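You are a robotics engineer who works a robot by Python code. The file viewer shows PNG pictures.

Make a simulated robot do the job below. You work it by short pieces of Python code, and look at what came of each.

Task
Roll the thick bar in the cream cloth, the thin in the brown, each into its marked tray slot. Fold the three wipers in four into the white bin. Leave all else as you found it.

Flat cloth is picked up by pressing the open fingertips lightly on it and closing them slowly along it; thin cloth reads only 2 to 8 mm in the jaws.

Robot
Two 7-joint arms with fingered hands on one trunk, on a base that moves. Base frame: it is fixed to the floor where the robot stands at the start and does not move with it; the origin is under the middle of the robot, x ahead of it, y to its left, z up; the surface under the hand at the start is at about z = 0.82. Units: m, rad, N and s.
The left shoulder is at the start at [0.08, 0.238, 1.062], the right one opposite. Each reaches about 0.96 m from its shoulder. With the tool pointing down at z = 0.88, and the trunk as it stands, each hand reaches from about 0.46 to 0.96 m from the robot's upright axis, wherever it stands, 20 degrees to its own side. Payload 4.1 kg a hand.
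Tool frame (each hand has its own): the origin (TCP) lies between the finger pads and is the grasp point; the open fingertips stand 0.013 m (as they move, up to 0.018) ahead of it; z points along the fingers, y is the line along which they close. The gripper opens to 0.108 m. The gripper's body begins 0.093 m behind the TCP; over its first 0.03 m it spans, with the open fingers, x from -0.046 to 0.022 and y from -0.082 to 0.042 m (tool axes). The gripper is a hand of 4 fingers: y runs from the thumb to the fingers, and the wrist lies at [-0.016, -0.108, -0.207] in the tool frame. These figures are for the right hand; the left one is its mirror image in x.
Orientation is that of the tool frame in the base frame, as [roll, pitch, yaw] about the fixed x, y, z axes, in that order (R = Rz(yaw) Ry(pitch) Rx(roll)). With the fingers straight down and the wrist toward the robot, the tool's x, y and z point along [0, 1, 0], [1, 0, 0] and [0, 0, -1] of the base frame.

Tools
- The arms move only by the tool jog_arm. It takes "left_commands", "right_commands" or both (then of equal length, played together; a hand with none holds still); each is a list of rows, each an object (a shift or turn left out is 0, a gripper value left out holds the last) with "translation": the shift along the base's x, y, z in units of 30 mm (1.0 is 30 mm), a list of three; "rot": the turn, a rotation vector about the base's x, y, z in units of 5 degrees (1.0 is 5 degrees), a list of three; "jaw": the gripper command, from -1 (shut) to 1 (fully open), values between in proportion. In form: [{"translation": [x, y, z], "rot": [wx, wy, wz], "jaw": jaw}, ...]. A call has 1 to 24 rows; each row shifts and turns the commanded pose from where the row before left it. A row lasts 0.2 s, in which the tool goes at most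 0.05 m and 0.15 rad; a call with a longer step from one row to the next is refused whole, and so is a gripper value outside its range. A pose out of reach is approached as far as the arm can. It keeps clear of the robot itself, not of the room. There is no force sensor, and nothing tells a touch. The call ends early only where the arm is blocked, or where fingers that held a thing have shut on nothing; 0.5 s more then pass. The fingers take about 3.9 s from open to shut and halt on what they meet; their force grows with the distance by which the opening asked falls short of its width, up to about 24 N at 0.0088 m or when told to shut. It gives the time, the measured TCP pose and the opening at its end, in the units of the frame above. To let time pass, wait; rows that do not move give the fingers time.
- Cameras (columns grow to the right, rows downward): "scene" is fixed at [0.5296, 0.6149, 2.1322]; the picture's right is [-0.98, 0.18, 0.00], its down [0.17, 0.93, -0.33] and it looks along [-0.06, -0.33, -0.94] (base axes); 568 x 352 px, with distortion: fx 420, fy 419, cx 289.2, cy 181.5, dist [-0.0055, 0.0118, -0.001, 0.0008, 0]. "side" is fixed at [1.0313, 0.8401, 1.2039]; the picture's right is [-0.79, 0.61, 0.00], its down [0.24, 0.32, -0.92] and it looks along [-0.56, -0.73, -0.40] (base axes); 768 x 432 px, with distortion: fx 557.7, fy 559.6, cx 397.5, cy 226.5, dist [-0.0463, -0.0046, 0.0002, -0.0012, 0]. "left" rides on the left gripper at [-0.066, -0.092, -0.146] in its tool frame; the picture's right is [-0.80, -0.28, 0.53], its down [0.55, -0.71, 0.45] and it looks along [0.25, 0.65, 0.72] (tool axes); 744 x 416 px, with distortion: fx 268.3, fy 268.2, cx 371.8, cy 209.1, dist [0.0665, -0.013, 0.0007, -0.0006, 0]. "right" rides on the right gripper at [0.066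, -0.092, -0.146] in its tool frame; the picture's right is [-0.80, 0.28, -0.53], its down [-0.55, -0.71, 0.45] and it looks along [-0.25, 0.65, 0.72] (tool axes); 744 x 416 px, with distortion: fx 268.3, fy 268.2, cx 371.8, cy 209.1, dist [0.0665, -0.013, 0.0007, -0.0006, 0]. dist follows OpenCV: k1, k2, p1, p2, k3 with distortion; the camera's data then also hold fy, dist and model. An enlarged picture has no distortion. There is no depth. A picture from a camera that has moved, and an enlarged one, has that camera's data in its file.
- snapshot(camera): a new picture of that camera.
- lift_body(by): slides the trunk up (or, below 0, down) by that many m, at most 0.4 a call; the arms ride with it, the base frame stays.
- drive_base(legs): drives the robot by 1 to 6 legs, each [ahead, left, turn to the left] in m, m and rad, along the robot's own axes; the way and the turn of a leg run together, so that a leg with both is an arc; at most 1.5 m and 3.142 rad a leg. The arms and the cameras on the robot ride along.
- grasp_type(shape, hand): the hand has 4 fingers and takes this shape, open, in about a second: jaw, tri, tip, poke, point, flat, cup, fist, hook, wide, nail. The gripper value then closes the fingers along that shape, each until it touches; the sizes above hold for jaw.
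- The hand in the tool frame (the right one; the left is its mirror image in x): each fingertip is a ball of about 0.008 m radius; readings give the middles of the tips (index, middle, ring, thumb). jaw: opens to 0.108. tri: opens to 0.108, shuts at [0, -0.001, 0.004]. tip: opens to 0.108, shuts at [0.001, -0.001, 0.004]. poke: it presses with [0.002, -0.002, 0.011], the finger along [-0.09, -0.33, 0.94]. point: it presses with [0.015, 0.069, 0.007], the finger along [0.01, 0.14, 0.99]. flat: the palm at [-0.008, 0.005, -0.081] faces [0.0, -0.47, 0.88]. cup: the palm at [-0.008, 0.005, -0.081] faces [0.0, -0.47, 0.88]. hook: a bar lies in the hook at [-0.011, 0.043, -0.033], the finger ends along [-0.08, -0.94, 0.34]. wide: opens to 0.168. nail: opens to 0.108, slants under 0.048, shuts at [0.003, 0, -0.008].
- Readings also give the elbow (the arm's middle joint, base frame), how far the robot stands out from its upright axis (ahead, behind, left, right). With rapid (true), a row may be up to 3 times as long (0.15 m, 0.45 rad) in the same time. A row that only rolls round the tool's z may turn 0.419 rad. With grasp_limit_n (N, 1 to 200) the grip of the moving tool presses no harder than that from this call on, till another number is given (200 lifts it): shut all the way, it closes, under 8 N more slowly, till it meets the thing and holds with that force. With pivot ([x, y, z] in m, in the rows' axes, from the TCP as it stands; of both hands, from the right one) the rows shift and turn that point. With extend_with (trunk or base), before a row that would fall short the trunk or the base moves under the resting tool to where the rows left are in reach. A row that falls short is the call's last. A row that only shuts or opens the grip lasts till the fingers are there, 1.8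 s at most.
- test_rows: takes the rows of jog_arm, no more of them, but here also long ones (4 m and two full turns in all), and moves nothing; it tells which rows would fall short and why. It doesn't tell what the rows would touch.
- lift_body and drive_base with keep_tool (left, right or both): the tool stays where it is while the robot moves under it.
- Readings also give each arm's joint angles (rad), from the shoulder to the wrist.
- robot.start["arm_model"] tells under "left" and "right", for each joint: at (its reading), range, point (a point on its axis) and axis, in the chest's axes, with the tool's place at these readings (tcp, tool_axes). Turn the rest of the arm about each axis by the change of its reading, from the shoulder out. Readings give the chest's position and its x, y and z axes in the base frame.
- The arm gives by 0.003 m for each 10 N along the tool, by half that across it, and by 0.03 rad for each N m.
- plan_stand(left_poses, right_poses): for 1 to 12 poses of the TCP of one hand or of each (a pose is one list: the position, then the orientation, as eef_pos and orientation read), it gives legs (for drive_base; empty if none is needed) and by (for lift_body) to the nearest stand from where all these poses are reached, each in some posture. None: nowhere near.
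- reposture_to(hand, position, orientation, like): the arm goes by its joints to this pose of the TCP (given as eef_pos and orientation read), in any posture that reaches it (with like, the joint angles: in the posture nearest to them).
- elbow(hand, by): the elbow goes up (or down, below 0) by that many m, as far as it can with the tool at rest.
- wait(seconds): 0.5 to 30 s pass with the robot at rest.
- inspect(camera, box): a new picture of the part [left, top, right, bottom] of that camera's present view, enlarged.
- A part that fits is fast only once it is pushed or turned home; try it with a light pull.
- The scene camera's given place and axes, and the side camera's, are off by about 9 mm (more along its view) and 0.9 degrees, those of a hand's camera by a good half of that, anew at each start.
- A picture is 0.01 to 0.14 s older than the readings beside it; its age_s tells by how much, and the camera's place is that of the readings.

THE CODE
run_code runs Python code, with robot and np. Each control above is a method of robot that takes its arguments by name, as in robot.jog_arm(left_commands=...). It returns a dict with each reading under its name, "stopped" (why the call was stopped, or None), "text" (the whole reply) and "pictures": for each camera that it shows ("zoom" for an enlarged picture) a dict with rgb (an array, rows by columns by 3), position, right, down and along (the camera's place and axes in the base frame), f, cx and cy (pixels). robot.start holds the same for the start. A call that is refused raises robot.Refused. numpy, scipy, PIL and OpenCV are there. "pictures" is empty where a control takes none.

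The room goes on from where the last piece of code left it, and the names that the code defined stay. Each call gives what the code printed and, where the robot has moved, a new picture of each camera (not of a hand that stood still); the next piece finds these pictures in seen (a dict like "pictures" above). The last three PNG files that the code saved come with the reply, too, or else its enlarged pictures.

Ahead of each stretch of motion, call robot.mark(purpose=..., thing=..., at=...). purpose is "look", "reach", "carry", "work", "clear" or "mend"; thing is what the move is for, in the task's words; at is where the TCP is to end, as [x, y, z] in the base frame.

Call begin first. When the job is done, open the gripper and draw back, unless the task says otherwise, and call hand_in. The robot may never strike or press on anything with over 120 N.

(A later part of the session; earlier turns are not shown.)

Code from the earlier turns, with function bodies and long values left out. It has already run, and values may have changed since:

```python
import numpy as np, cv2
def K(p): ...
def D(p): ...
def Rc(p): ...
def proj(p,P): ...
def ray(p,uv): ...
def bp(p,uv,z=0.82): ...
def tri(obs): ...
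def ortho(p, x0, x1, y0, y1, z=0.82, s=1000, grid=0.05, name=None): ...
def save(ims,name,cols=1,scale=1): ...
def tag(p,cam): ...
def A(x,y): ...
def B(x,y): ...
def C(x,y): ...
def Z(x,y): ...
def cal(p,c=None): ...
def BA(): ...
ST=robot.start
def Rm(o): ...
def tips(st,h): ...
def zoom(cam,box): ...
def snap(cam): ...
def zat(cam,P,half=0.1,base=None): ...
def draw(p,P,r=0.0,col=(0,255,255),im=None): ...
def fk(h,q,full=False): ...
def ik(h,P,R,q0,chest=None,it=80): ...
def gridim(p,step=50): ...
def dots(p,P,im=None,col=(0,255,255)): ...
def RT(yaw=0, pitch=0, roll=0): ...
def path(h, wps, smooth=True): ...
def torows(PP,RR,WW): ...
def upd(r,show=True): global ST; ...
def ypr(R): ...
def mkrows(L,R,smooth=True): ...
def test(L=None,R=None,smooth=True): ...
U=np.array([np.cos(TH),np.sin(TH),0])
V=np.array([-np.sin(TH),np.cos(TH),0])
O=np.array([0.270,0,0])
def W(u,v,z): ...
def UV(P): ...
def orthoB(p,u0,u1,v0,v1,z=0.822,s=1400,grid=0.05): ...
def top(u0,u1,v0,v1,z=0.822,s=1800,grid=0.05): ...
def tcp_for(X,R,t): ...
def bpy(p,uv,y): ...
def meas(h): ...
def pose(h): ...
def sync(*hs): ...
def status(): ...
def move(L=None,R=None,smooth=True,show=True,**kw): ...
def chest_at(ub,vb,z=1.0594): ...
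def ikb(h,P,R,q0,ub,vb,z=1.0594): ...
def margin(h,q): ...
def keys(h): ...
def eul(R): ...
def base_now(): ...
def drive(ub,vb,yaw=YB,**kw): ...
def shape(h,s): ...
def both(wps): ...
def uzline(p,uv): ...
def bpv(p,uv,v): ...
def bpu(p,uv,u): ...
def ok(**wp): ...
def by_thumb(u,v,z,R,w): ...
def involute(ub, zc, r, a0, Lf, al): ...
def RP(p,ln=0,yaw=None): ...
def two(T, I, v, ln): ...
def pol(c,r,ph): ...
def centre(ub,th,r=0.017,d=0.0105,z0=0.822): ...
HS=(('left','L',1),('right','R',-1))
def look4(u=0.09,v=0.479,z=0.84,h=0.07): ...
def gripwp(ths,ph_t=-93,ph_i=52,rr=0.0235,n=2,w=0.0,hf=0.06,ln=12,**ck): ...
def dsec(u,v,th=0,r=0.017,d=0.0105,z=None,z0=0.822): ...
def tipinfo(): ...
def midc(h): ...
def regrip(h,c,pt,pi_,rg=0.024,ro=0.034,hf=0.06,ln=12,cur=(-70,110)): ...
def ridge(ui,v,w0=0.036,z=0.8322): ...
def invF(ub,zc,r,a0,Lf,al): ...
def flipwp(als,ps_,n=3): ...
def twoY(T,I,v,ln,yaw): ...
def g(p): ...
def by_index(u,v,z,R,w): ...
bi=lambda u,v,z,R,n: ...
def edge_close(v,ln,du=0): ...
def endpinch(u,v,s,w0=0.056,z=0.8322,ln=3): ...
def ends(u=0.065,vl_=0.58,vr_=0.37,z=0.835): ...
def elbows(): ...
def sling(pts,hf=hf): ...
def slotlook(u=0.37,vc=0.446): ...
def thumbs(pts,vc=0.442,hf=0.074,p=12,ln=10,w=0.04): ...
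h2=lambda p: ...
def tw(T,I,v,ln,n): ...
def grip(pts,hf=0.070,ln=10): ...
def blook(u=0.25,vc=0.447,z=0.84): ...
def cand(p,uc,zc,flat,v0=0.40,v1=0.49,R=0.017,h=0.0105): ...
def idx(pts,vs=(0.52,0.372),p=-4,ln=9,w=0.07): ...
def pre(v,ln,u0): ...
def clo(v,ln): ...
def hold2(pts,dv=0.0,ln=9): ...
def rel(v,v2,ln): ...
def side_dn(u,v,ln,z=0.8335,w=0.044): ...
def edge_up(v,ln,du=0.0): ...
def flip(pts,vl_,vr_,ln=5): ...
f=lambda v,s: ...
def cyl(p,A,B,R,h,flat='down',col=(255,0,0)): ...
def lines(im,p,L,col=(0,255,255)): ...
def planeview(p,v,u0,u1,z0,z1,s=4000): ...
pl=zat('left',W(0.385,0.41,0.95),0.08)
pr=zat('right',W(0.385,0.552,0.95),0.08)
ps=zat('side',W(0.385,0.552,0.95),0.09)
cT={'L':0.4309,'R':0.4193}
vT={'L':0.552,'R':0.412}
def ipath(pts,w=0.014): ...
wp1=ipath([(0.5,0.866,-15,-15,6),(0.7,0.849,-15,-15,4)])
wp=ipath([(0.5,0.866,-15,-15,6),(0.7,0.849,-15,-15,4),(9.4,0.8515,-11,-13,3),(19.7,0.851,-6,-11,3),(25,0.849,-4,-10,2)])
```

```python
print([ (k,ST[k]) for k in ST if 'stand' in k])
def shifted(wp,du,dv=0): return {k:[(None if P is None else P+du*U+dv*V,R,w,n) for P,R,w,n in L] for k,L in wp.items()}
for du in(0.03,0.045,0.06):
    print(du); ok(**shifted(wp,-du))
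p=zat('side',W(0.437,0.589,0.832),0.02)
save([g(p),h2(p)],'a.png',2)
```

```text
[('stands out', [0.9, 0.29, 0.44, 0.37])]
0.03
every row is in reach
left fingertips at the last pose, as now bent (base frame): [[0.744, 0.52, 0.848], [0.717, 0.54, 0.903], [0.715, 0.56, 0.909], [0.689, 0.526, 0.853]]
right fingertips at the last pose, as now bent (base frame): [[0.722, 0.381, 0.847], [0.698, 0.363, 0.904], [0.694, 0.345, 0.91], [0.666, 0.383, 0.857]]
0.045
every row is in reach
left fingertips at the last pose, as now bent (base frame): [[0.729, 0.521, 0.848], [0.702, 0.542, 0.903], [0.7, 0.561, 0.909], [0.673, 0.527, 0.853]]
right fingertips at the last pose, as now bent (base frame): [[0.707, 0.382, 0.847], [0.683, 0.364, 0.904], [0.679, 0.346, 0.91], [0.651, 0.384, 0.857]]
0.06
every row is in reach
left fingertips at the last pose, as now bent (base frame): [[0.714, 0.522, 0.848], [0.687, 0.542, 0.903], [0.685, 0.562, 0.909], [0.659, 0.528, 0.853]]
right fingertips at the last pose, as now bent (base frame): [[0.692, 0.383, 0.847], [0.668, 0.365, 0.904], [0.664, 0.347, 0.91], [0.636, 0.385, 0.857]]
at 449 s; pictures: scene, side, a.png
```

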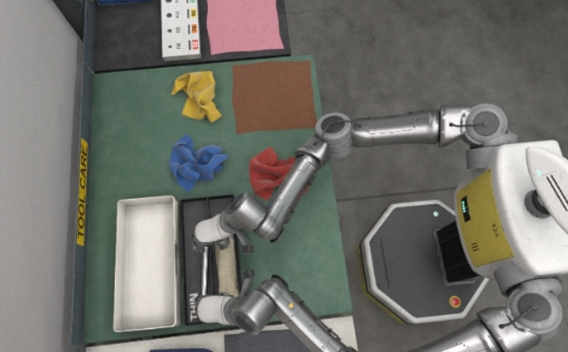

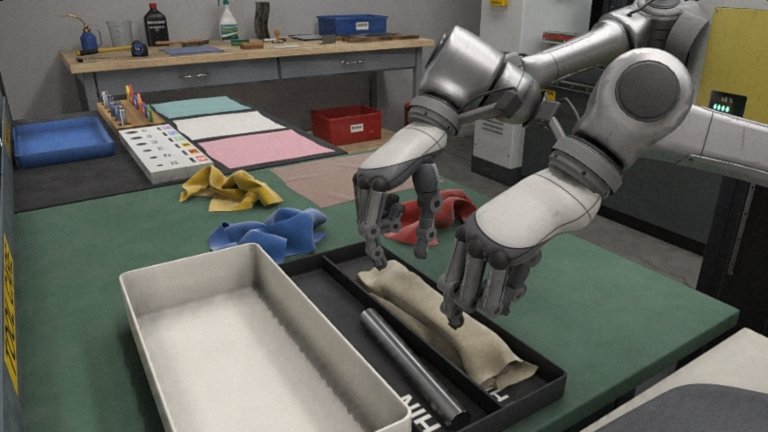

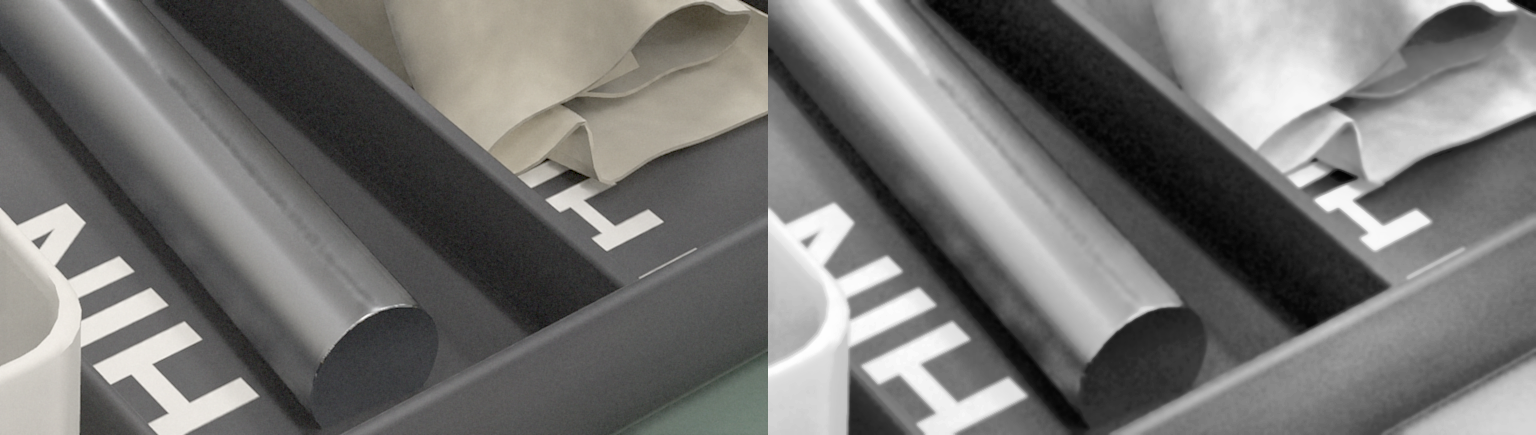

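```python
robot.mark(purpose='reach',thing='thin bar',at=list(W(0.41,0.482,0.855)))
upd(robot.drive_base(legs=[[0.04,0,0]]),False); sync(); print(UV(base_now()[0]))
if ok(**wp):
    move(**wp1); tipinfo()
save([g(zat('side',W(0.43,0.5,0.845),0.07)),g(zat('left',W(0.42,0.42,0.845),0.05)),g(zat('right',W(0.43,0.56,0.845),0.05))],'a.png',2)
```

```text
[-0.4195  0.4333  0.    ]
every row is in reach
left fingertips at the last pose, as now bent (base frame): [[0.775, 0.518, 0.847], [0.748, 0.538, 0.902], [0.745, 0.557, 0.908], [0.719, 0.523, 0.852]]
right fingertips at the last pose, as now bent (base frame): [[0.753, 0.378, 0.846], [0.729, 0.36, 0.903], [0.725, 0.342, 0.909], [0.697, 0.38, 0.856]]
left uv [0.4184 0.5523 0.8581] ypr [ -1.2 -15.2  -9.7] w 0.0154 err mm [ 0.9 -0.3  1.7] q [ 1.26  0.46 -0.9   0.97  1.06 -1.28  0.75]
right uv [0.4063 0.4115 0.8578] ypr [ -6.4 -15.2   9.7] w 0.0154 err mm [0.4 0.1 1.4] q [ 1.3   0.31 -0.91  0.93  0.98 -1.31  0.86]
t 453.0 base [-0.1196, 0.4604, -0.066] chest [-0.1118, 0.4625, 1.1171]
left idx [0.4289 0.5505 0.8522] th [0.404  0.5521 0.8593] dist 25.9 mid [0.4164 0.5513 0.8558]
right idx [0.4177 0.413  0.8515] th [0.39   0.412  0.8598] dist 28.9 mid [0.4039 0.4125 0.8556]
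at 453 s; pictures: scene, right, left, side, a.png
```

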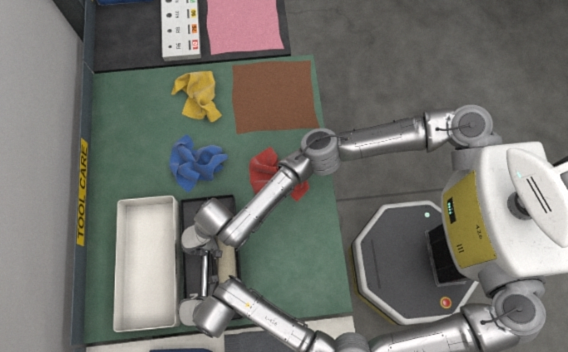

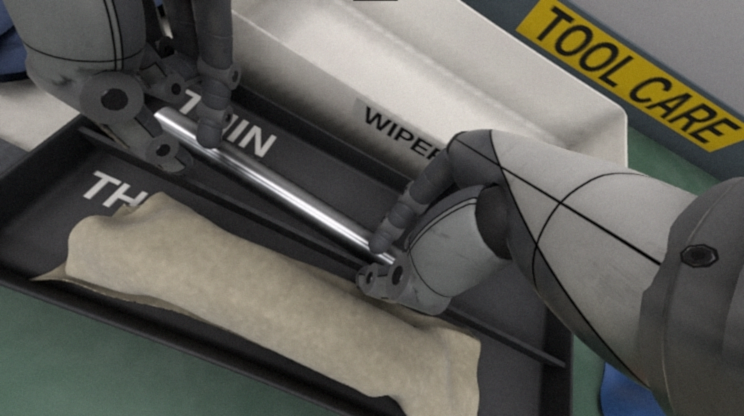

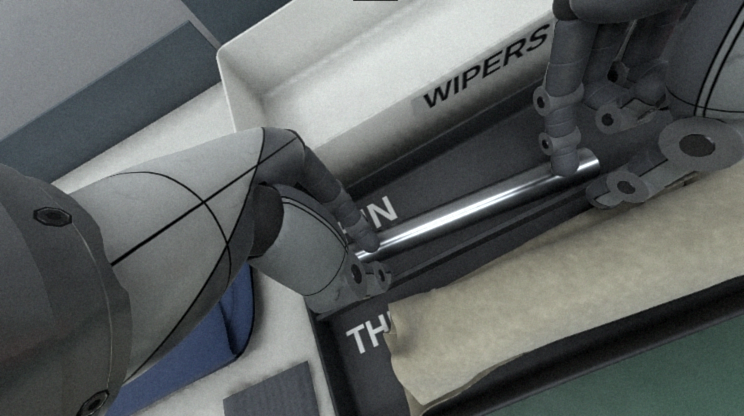

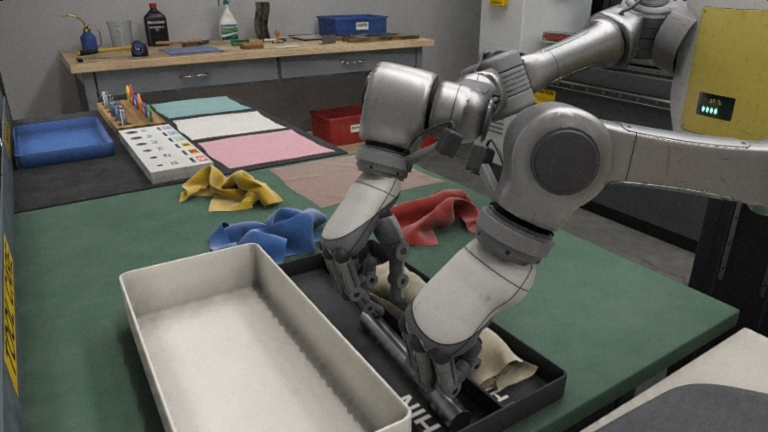

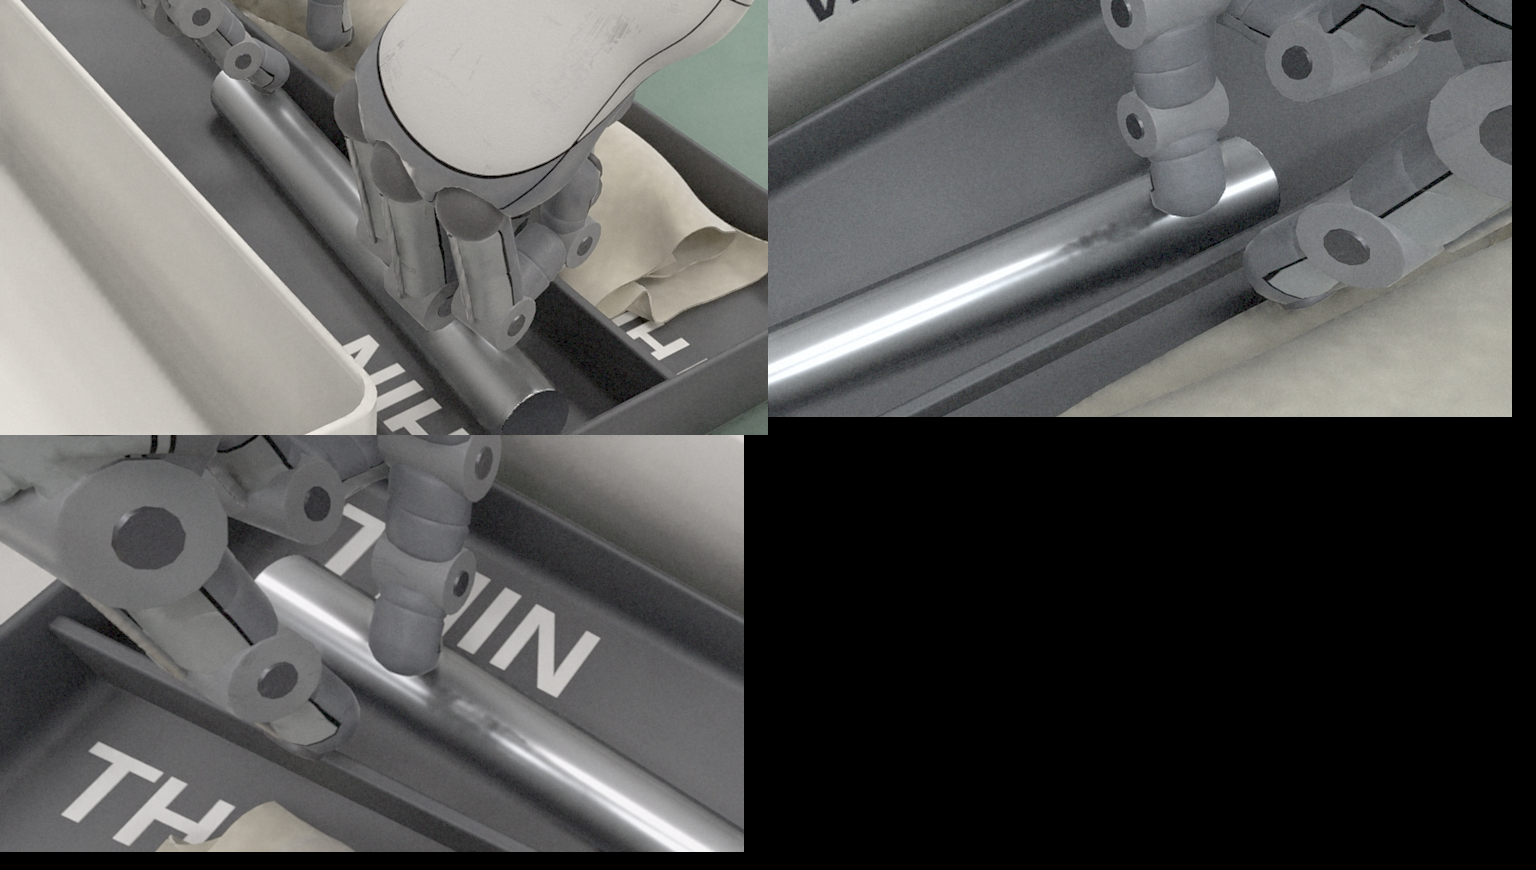

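```python
wp2=ipath([(10.5,0.851,-11,-13,4),(20.5,0.851,-6,-11,3),(25,0.8495,-4,-10,2)])
if ok(**wp2):
    robot.mark(purpose='work',thing='thin bar',at=list(W(0.435,0.482,0.855)))
    move(**wp2); tipinfo()
save([g(zat('side',W(0.44,0.52,0.845),0.06)),g(zat('left',W(0.435,0.42,0.845),0.05)),g(zat('right',W(0.445,0.56,0.845),0.05)),top(0.28,0.52,0.26,0.66)],'a.png',2)
```

```text
every row is in reach
left fingertips at the last pose, as now bent (base frame): [[0.759, 0.518, 0.85], [0.748, 0.539, 0.902], [0.745, 0.557, 0.908], [0.732, 0.52, 0.852]]
right fingertips at the last pose, as now bent (base frame): [[0.737, 0.38, 0.849], [0.729, 0.361, 0.903], [0.725, 0.342, 0.91], [0.71, 0.381, 0.855]]
left uv [0.4414 0.5508 0.8533] ypr [ -3.2  -4.4 -10.2] w 0.0158 err mm [ 0.7  0.2 -0.8] q [ 1.2   0.48 -0.92  1.07  0.9  -1.13  0.83]
right uv [0.4294 0.4087 0.8548] ypr [ -5.4 -10.2  10. ] w 0.0154 err mm [-0.3 -0.6 -0.9] q [ 1.3   0.3  -0.92  0.89  0.93 -1.21  0.84]
t 455.8 base [-0.1197, 0.4604, -0.066] chest [-0.1108, 0.4626, 1.1169]
left idx [0.456  0.5495 0.8486] th [0.4248 0.5497 0.8515] dist 31.3 mid [0.4404 0.5496 0.85  ]
right idx [0.4429 0.4099 0.8469] th [0.4129 0.4091 0.8553] dist 31.2 mid [0.4279 0.4095 0.8511]
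at 456 s; pictures: scene, right, left, side, a.png
```

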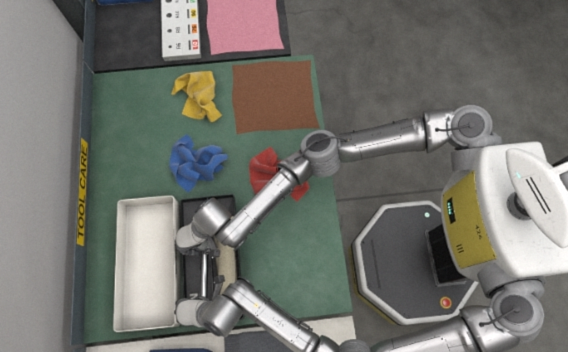

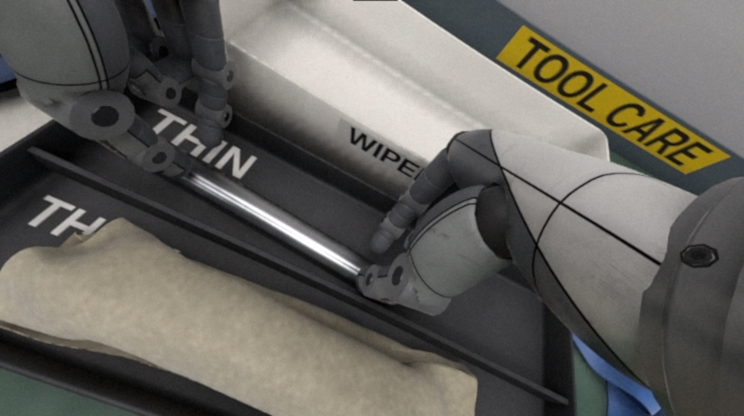

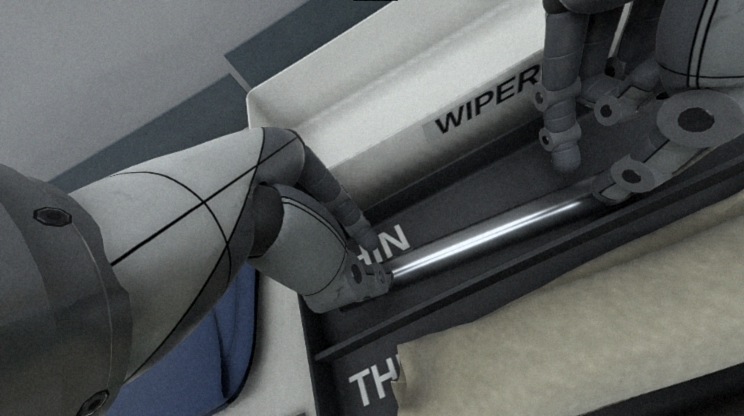

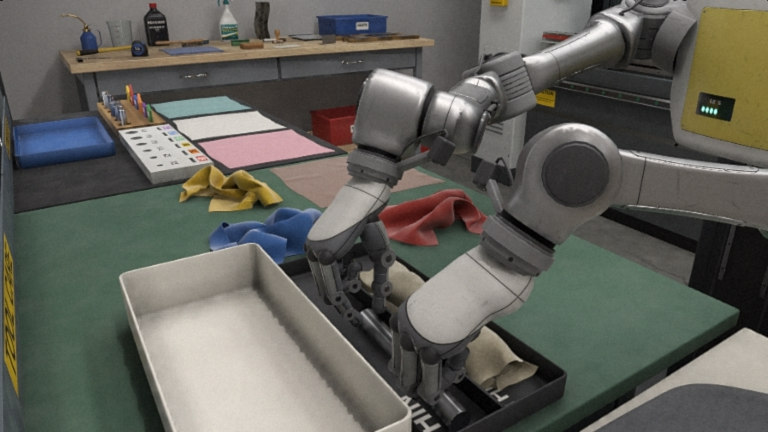

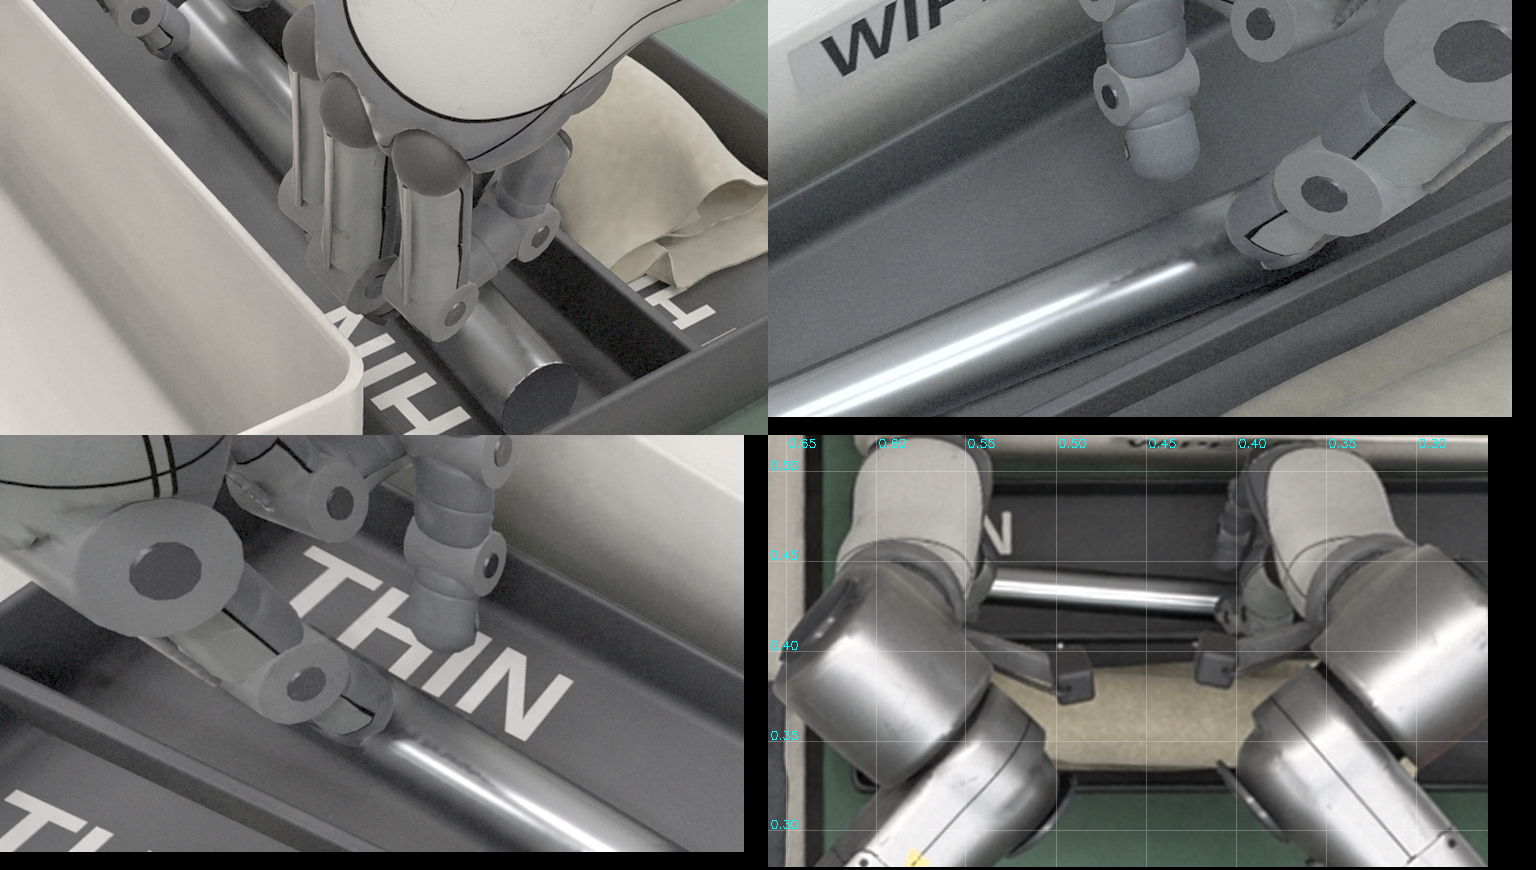

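```python
ps=zat('side',W(0.45,0.41,0.875),0.04); pl=zat('left',W(0.45,0.41,0.875),0.04); pr=zat('right',W(0.47,0.55,0.875),0.045); ps2=zat('side',W(0.47,0.55,0.875),0.05)
def dots(p,Ps,col=(255,0,0)):
    im=g(p).copy()
    for uv in proj(cal(p),Ps): cv2.circle(im,(int(uv[0]),int(uv[1])),3,col,-1)
    return im
T=np.vstack([tips(ST,'left'),tips(ST,'right')])+0.003*U
ims=[lines(dots(p,T),p,[((0.50,0.3,0.889),(0.50,0.6,0.889)),((0.483,0.3,0.85),(0.483,0.6,0.85))]) for p in(ps,pl,ps2,pr)]
save(ims,'a.png',2)
```

```text
at 456 s; pictures: a.png
```

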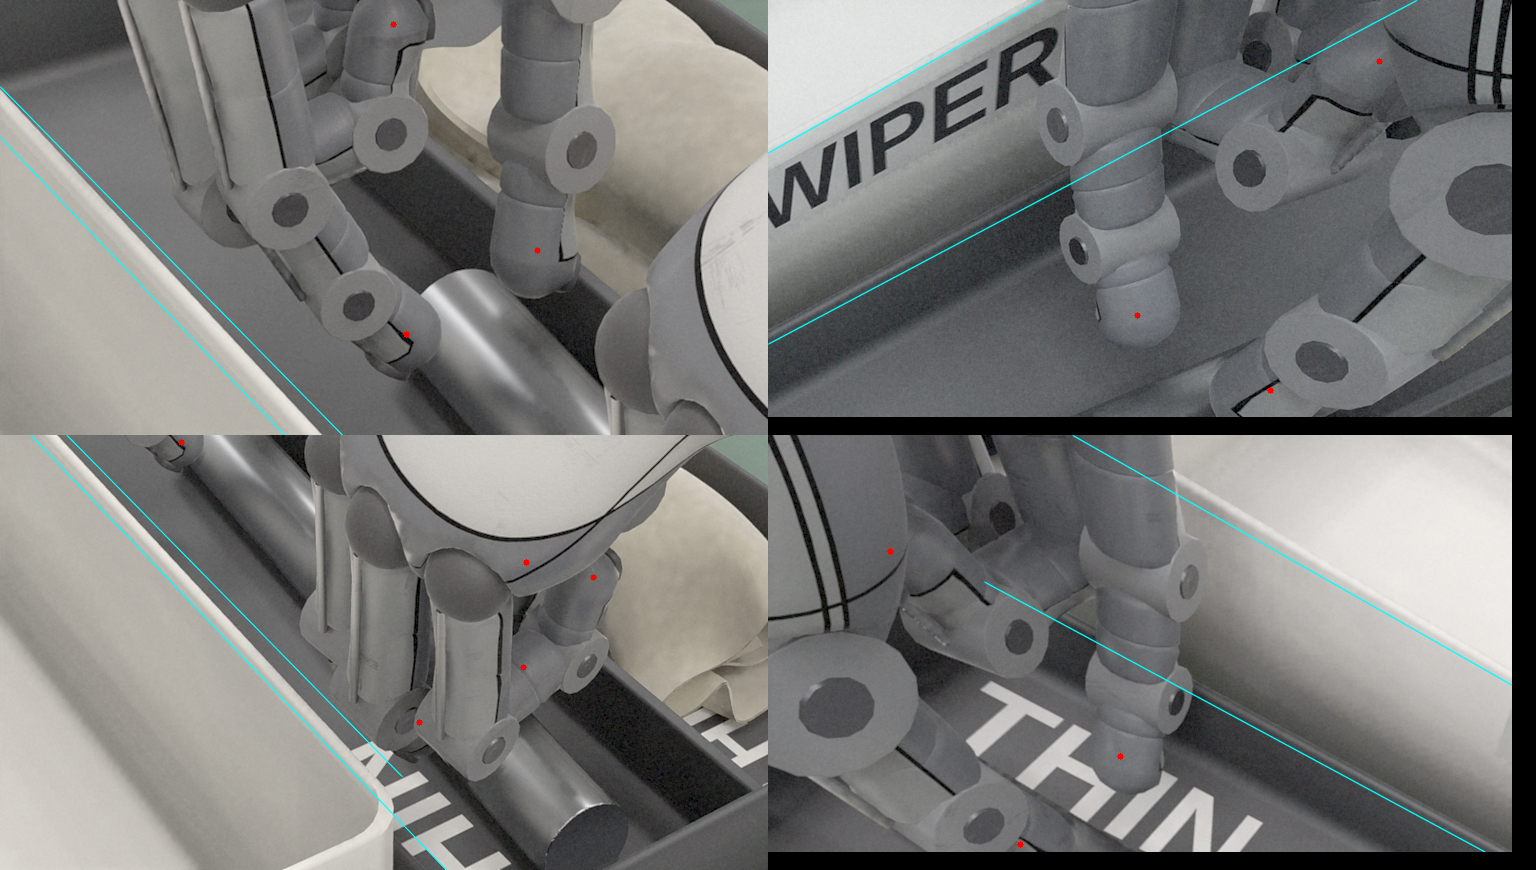

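```python
I=UV(tips(ST,'right'))[0]+[0.003,0,0]
for nm,a,b in(('DIP',(358,305),(1078-768,251)),('PIP',(290,210),(1059-768,123))):
    X,e=tri([(cal(ps),a),(cal(pl),b)]); print(nm,UV(X),np.round(e,4),((UV(X)-I)*1000).round(1))
# rim: outer top edge
for uv in[(0,92),(160,258),(322,432)]: print('side',[UV(bp(cal(ps),uv,z))[0] for z in(0.885,0.889)])
for uv in[(1180-768,475-435),(1510-768,668-435)]: print('right',[UV(bp(cal(pr),uv,z))[0] for z in(0.885,0.889)])
```

```text
DIP [0.4589 0.4158 0.8609] [0.0006 0.0006] [13.   5.9 14. ]
PIP [0.4715 0.4143 0.885 ] [0.0003 0.0003] [25.6  4.4 38.1]
side [array([0.4982, 0.3435, 0.885 ]), array([0.5009, 0.3504, 0.889 ])]
side [array([0.4986, 0.4157, 0.885 ]), array([0.5012, 0.4217, 0.889 ])]
side [array([0.4997, 0.4789, 0.885 ]), array([0.5023, 0.484 , 0.889 ])]
right [array([0.5095, 0.5633, 0.885 ]), array([0.5054, 0.5601, 0.889 ])]
right [array([0.5083, 0.4801, 0.885 ]), array([0.5043, 0.4793, 0.889 ])]
at 456 s; pictures: none, as the robot has not moved
```

```python
def tpath(ptsL,ptsR,w=0.014):
    o={}
    for (h,k,s),pts in zip(HS,(ptsL,ptsR)):
        o[k]=[]
        for du,z,p,n in pts:
            R=RP(p,-10*s)
            o[k].append((by_thumb(cT[k]+du/1000,vT[k]-0.002-du/1000*0.083,z,R,w),R,w,n))
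    return o
wp=tpath([(-3.5,0.8475,-4,3),(2,0.848,-1,3),(8,0.850,3,3)],[(-3.5,0.8475,-10,3),(2,0.848,-10,3),(8,0.850,-10,3)])
if ok(**wp):
    robot.mark(purpose='work',thing='thin bar',at=list(W(0.448,0.482,0.853)))
    move(**wp); tipinfo()
save([g(zat('side',W(0.44,0.56,0.845),0.04)),g(zat('left',W(0.435,0.42,0.845),0.05)),g(zat('right',W(0.445,0.56,0.845),0.05)),top(0.28,0.52,0.26,0.66)],'a.png',2)
```

```text
every row is in reach
left fingertips at the last pose, as now bent (base frame): [[0.776, 0.516, 0.85], [0.756, 0.538, 0.901], [0.753, 0.556, 0.907], [0.745, 0.519, 0.849]]
right fingertips at the last pose, as now bent (base frame): [[0.754, 0.378, 0.842], [0.743, 0.36, 0.897], [0.739, 0.341, 0.904], [0.723, 0.379, 0.849]]
left uv [0.4545 0.5503 0.8543] ypr [ -4.3   2.8 -10.2] w 0.0128 err mm [-0.   0.4  0.5] q [ 1.17  0.5  -0.95  1.13  0.79 -1.03  0.91]
right uv [0.4434 0.4091 0.8496] ypr [ -5.4 -10.3  10. ] w 0.015 err mm [ 0.   0.3 -0.6] q [ 1.35  0.24 -0.92  0.72  0.97 -1.15  0.76]
t 458.1 base [-0.1196, 0.4604, -0.066] chest [-0.1116, 0.4629, 1.1165]
left idx [0.4695 0.5491 0.8515] th [0.4411 0.5492 0.8511] dist 28.4 mid [0.4553 0.5492 0.8513]
right idx [0.4569 0.4103 0.8417] th [0.4289 0.4094 0.8507] dist 29.4 mid [0.4429 0.4098 0.8462]
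at 458 s; pictures: scene, right, left, side, a.png
```

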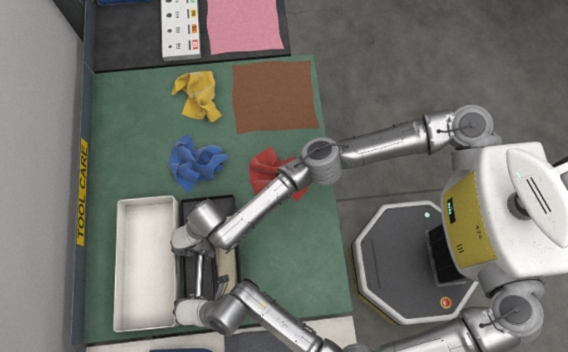

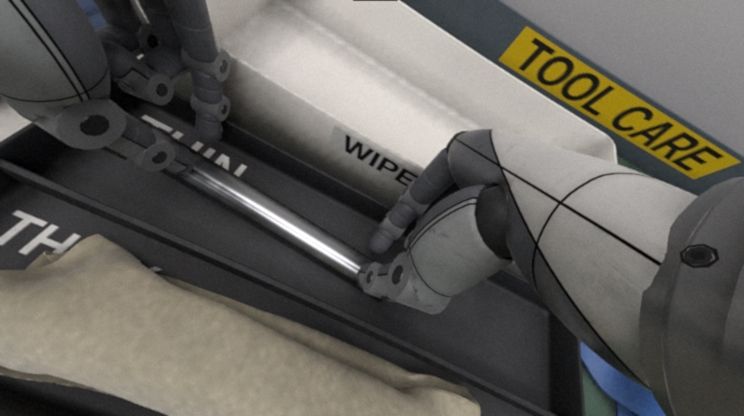

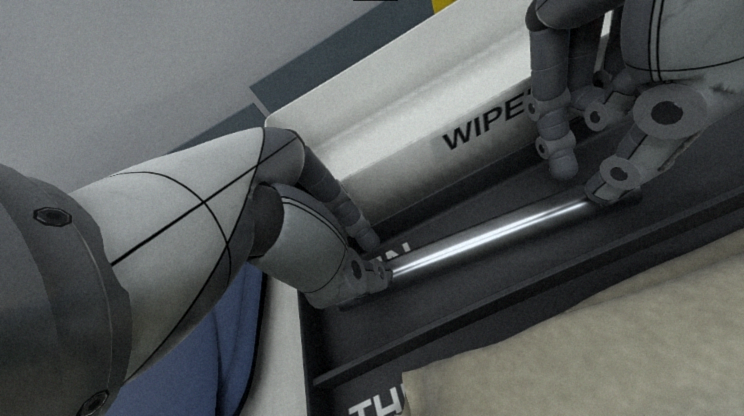

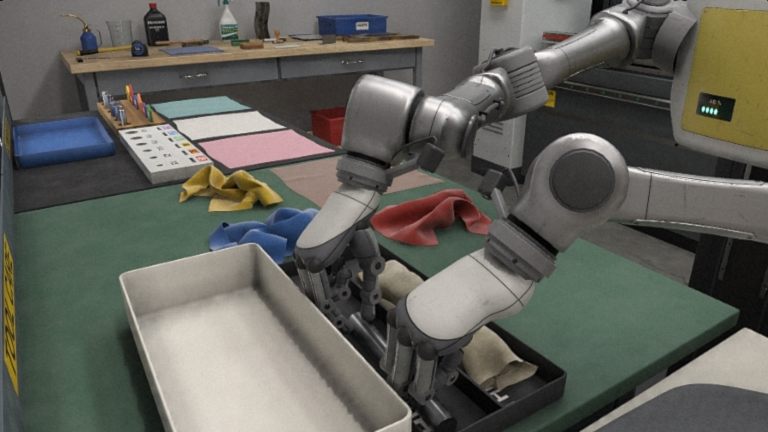

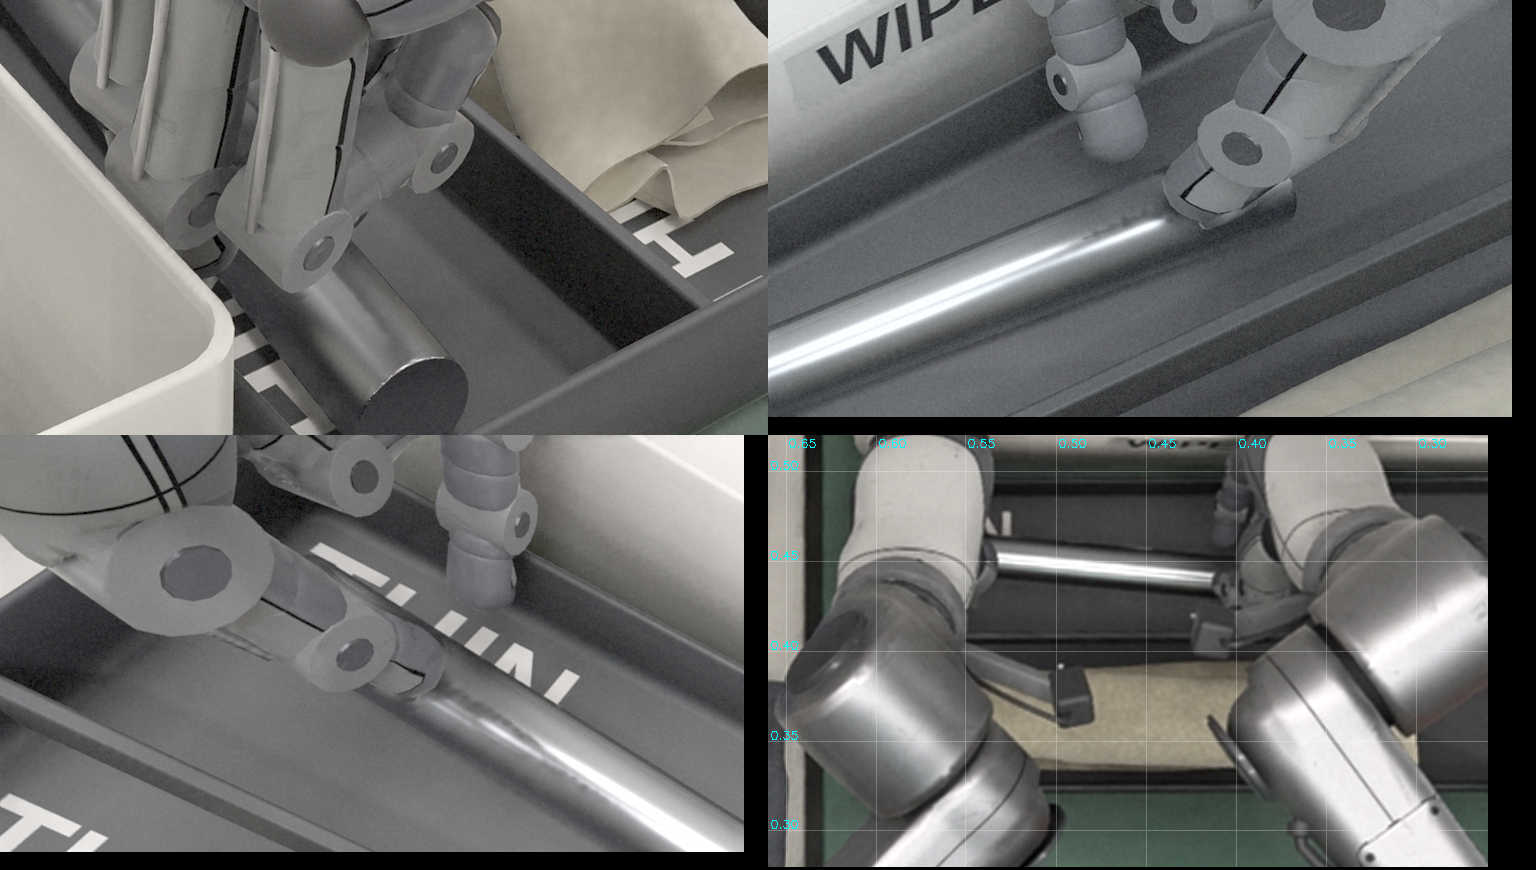

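```python
ps=zat('side',W(0.445,0.5,0.835),0.07); pl=zat('left',W(0.44,0.43,0.835),0.04); pr=zat('right',W(0.45,0.52,0.835),0.05)
A=(0.4355,0.391,0.832);B=(0.4525,0.589,0.832)
save([cyl(p,A,B,0.011,0.0068) for p in(ps,pl,pr)],'a.png',2)
```

```text
at 458 s; pictures: a.png
```

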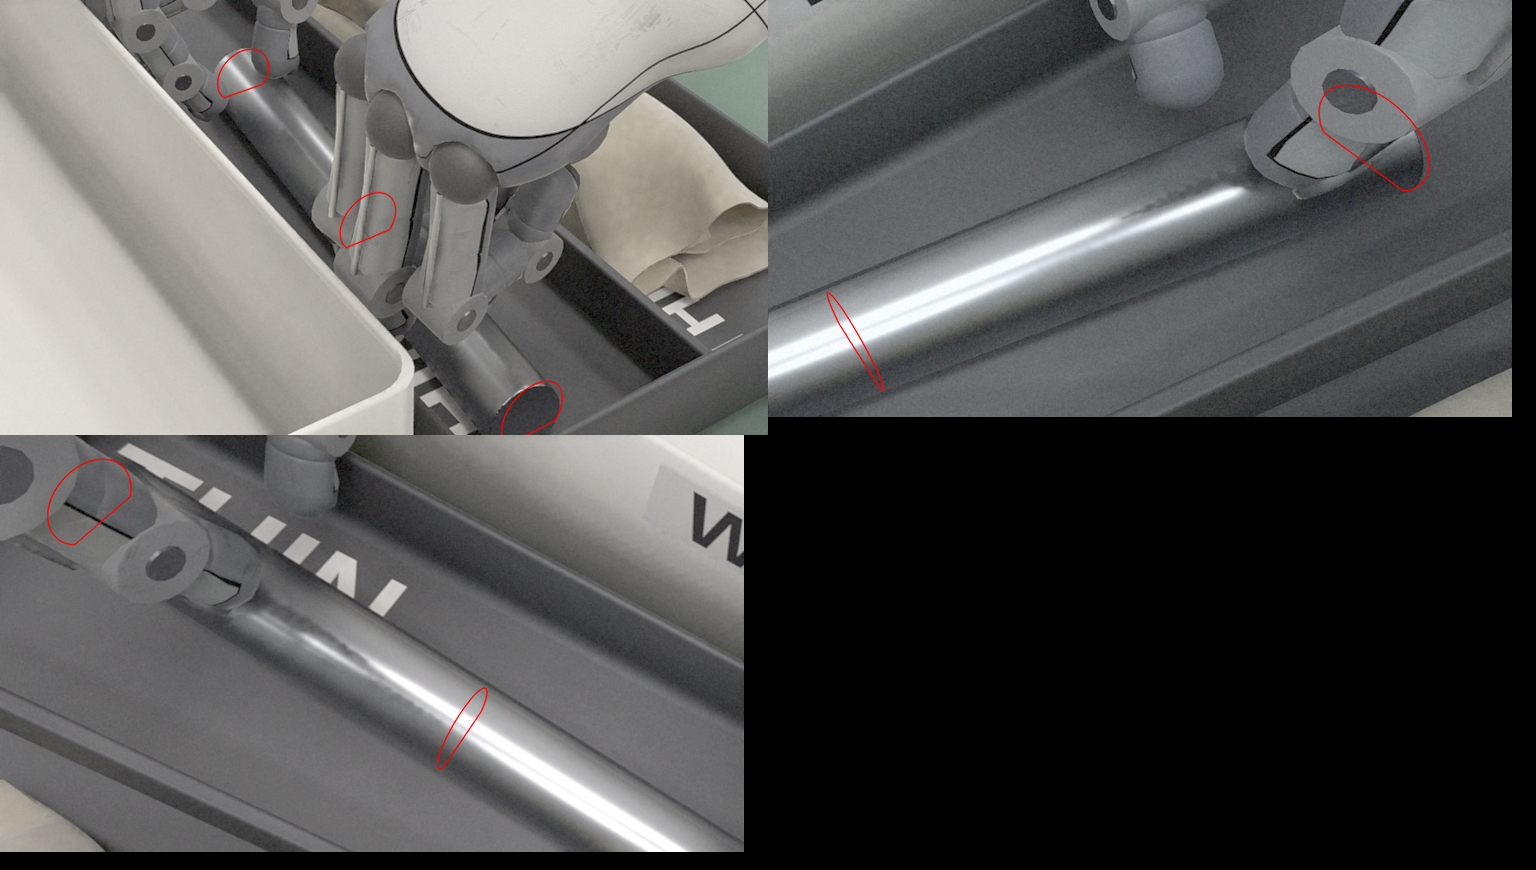

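```python
cT={'L':0.447,'R':0.435}
def tpath(ptsL,ptsR):
    o={}
    for (h,k,s),pts in zip(HS,(ptsL,ptsR)):
        o[k]=[]
        for du,z,p,w,n in pts:
            R=RP(p,-10*s)
            o[k].append((by_thumb(cT[k]+du/1000,vT[k]-0.003,z,R,w),R,w,n))
    return o
wp=tpath([(-9,0.8455,2,0.014,3),(-19,0.846,-1,0.021,4)],[(-9,0.8455,-6,0.018,3),(-19,0.846,-3,0.021,4)])
if ok(**wp):
    robot.mark(purpose='work',thing='thin bar',at=list(W(0.44,0.48,0.85)))
    move(**wp); tipinfo()
def barlook(): save([g(zat('side',W(0.44,0.57,0.84),0.04)),g(zat('left',W(0.435,0.42,0.84),0.04)),g(zat('right',W(0.445,0.56,0.84),0.045)),top(0.28,0.52,0.26,0.66)],'a.png',2)
barlook()
```

```text
every row is in reach
left fingertips at the last pose, as now bent (base frame): [[0.769, 0.516, 0.844], [0.752, 0.537, 0.897], [0.749, 0.556, 0.903], [0.74, 0.519, 0.845]]
right fingertips at the last pose, as now bent (base frame): [[0.746, 0.378, 0.841], [0.729, 0.361, 0.895], [0.724, 0.342, 0.902], [0.718, 0.379, 0.846]]
left uv [0.448  0.5494 0.8478] ypr [ -3.5  -0.9 -10.2] w 0.0205 err mm [ 0.6 -0.2 -0.8] q [ 1.18  0.49 -0.94  1.1   0.85 -1.07  0.87]
right uv [0.435  0.4075 0.8469] ypr [-4.2 -2.8 10.1] w 0.0198 err mm [-0.5 -1.  -1. ] q [ 1.23  0.35 -0.96  1.03  0.81 -1.12  0.96]
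t 460.1 base [-0.1196, 0.4604, -0.066] chest [-0.1109, 0.4626, 1.1165]
left idx [0.4648 0.5487 0.8433] th [0.4296 0.5499 0.8446] dist 35.2 mid [0.4472 0.5493 0.844 ]
right idx [0.4532 0.4081 0.8421] th [0.4154 0.4067 0.8453] dist 38.0 mid [0.4343 0.4074 0.8437]
at 460 s; pictures: scene, right, left, side, a.png
```

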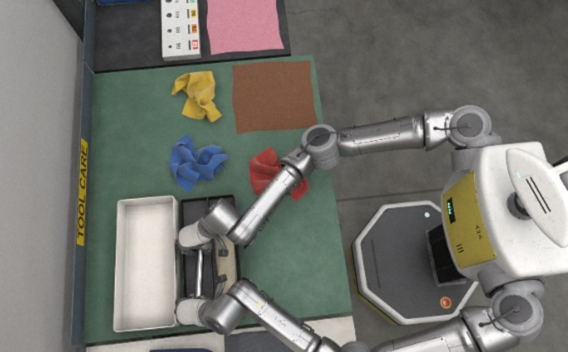

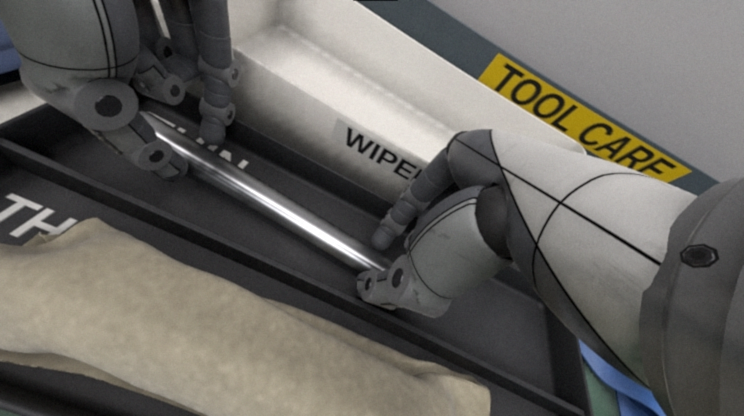

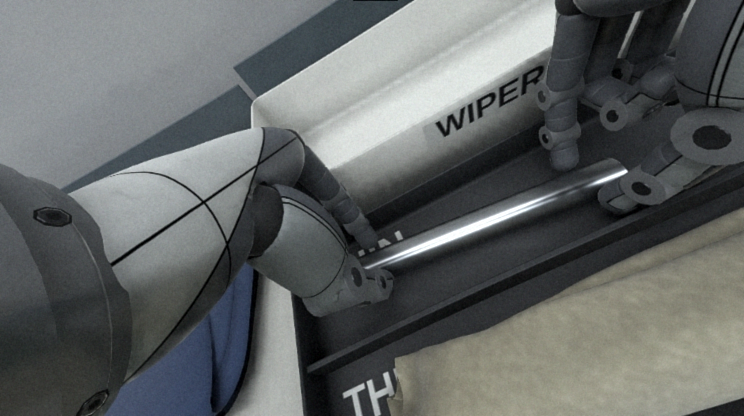

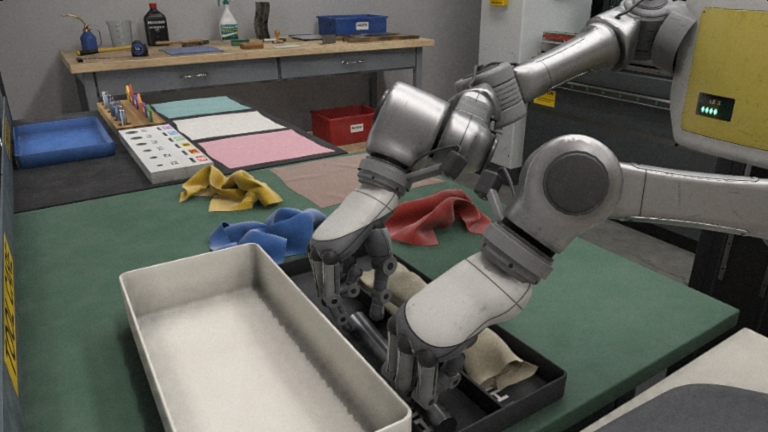

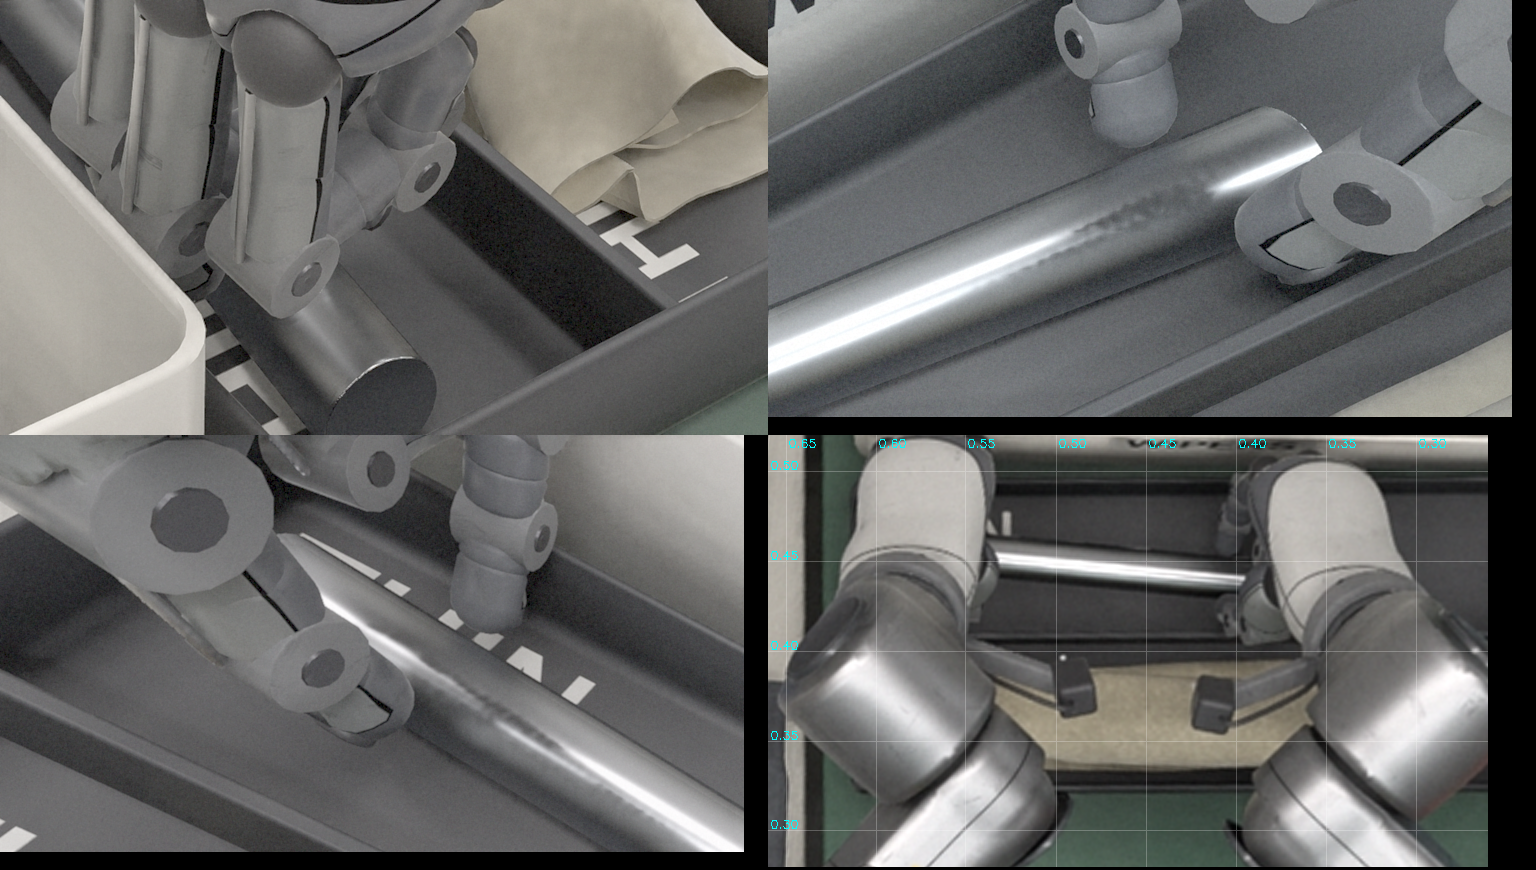

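```python
L=[(W(0.4425,0.560,0.846),RP(2,-10),0.026,3),(W(0.438,0.567,0.8425),RP(3,-10),0.026,2),(W(0.438,0.567,0.836),RP(1,-10),0.026,3)]
R=[(W(0.437,0.420,0.846),RP(-1,10),0.026,3),(W(0.4375,0.427,0.8425),RP(0,10),0.026,2),(W(0.4375,0.427,0.836),RP(0,10),0.026,3)]
if ok(L=L,R=R):
    robot.mark(purpose='reach',thing='thin bar',at=list(W(0.438,0.497,0.836)))
    move(L=L,R=R); tipinfo()
barlook()
```

```text
every row is in reach
left fingertips at the last pose, as now bent (base frame): [[0.763, 0.535, 0.832], [0.742, 0.556, 0.884], [0.739, 0.574, 0.89], [0.727, 0.538, 0.832]]
right fingertips at the last pose, as now bent (base frame): [[0.753, 0.396, 0.831], [0.73, 0.379, 0.883], [0.724, 0.36, 0.89], [0.716, 0.397, 0.832]]
left uv [0.439  0.5676 0.8376] ypr [ -4.    1.  -10.1] w 0.0244 err mm [1.  0.5 1.6] q [ 1.12  0.54 -0.94  1.18  0.8  -1.05  0.9 ]
right uv [0.4374 0.4264 0.8377] ypr [-3.8 -0.3 10.2] w 0.0251 err mm [-0.1 -0.6  1.7] q [ 1.22  0.31 -0.98  1.01  0.74 -1.08  0.99]
t 462.1 base [-0.1196, 0.4604, -0.066] chest [-0.1119, 0.4627, 1.1166]
left idx [0.4607 0.567  0.8337] th [0.4184 0.5681 0.8348] dist 42.3 mid [0.4396 0.5676 0.8342]
right idx [0.4566 0.4273 0.8333] th [0.4177 0.4263 0.8346] dist 38.9 mid [0.4372 0.4268 0.834 ]
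at 462 s; pictures: scene, right, left, side, a.png
```

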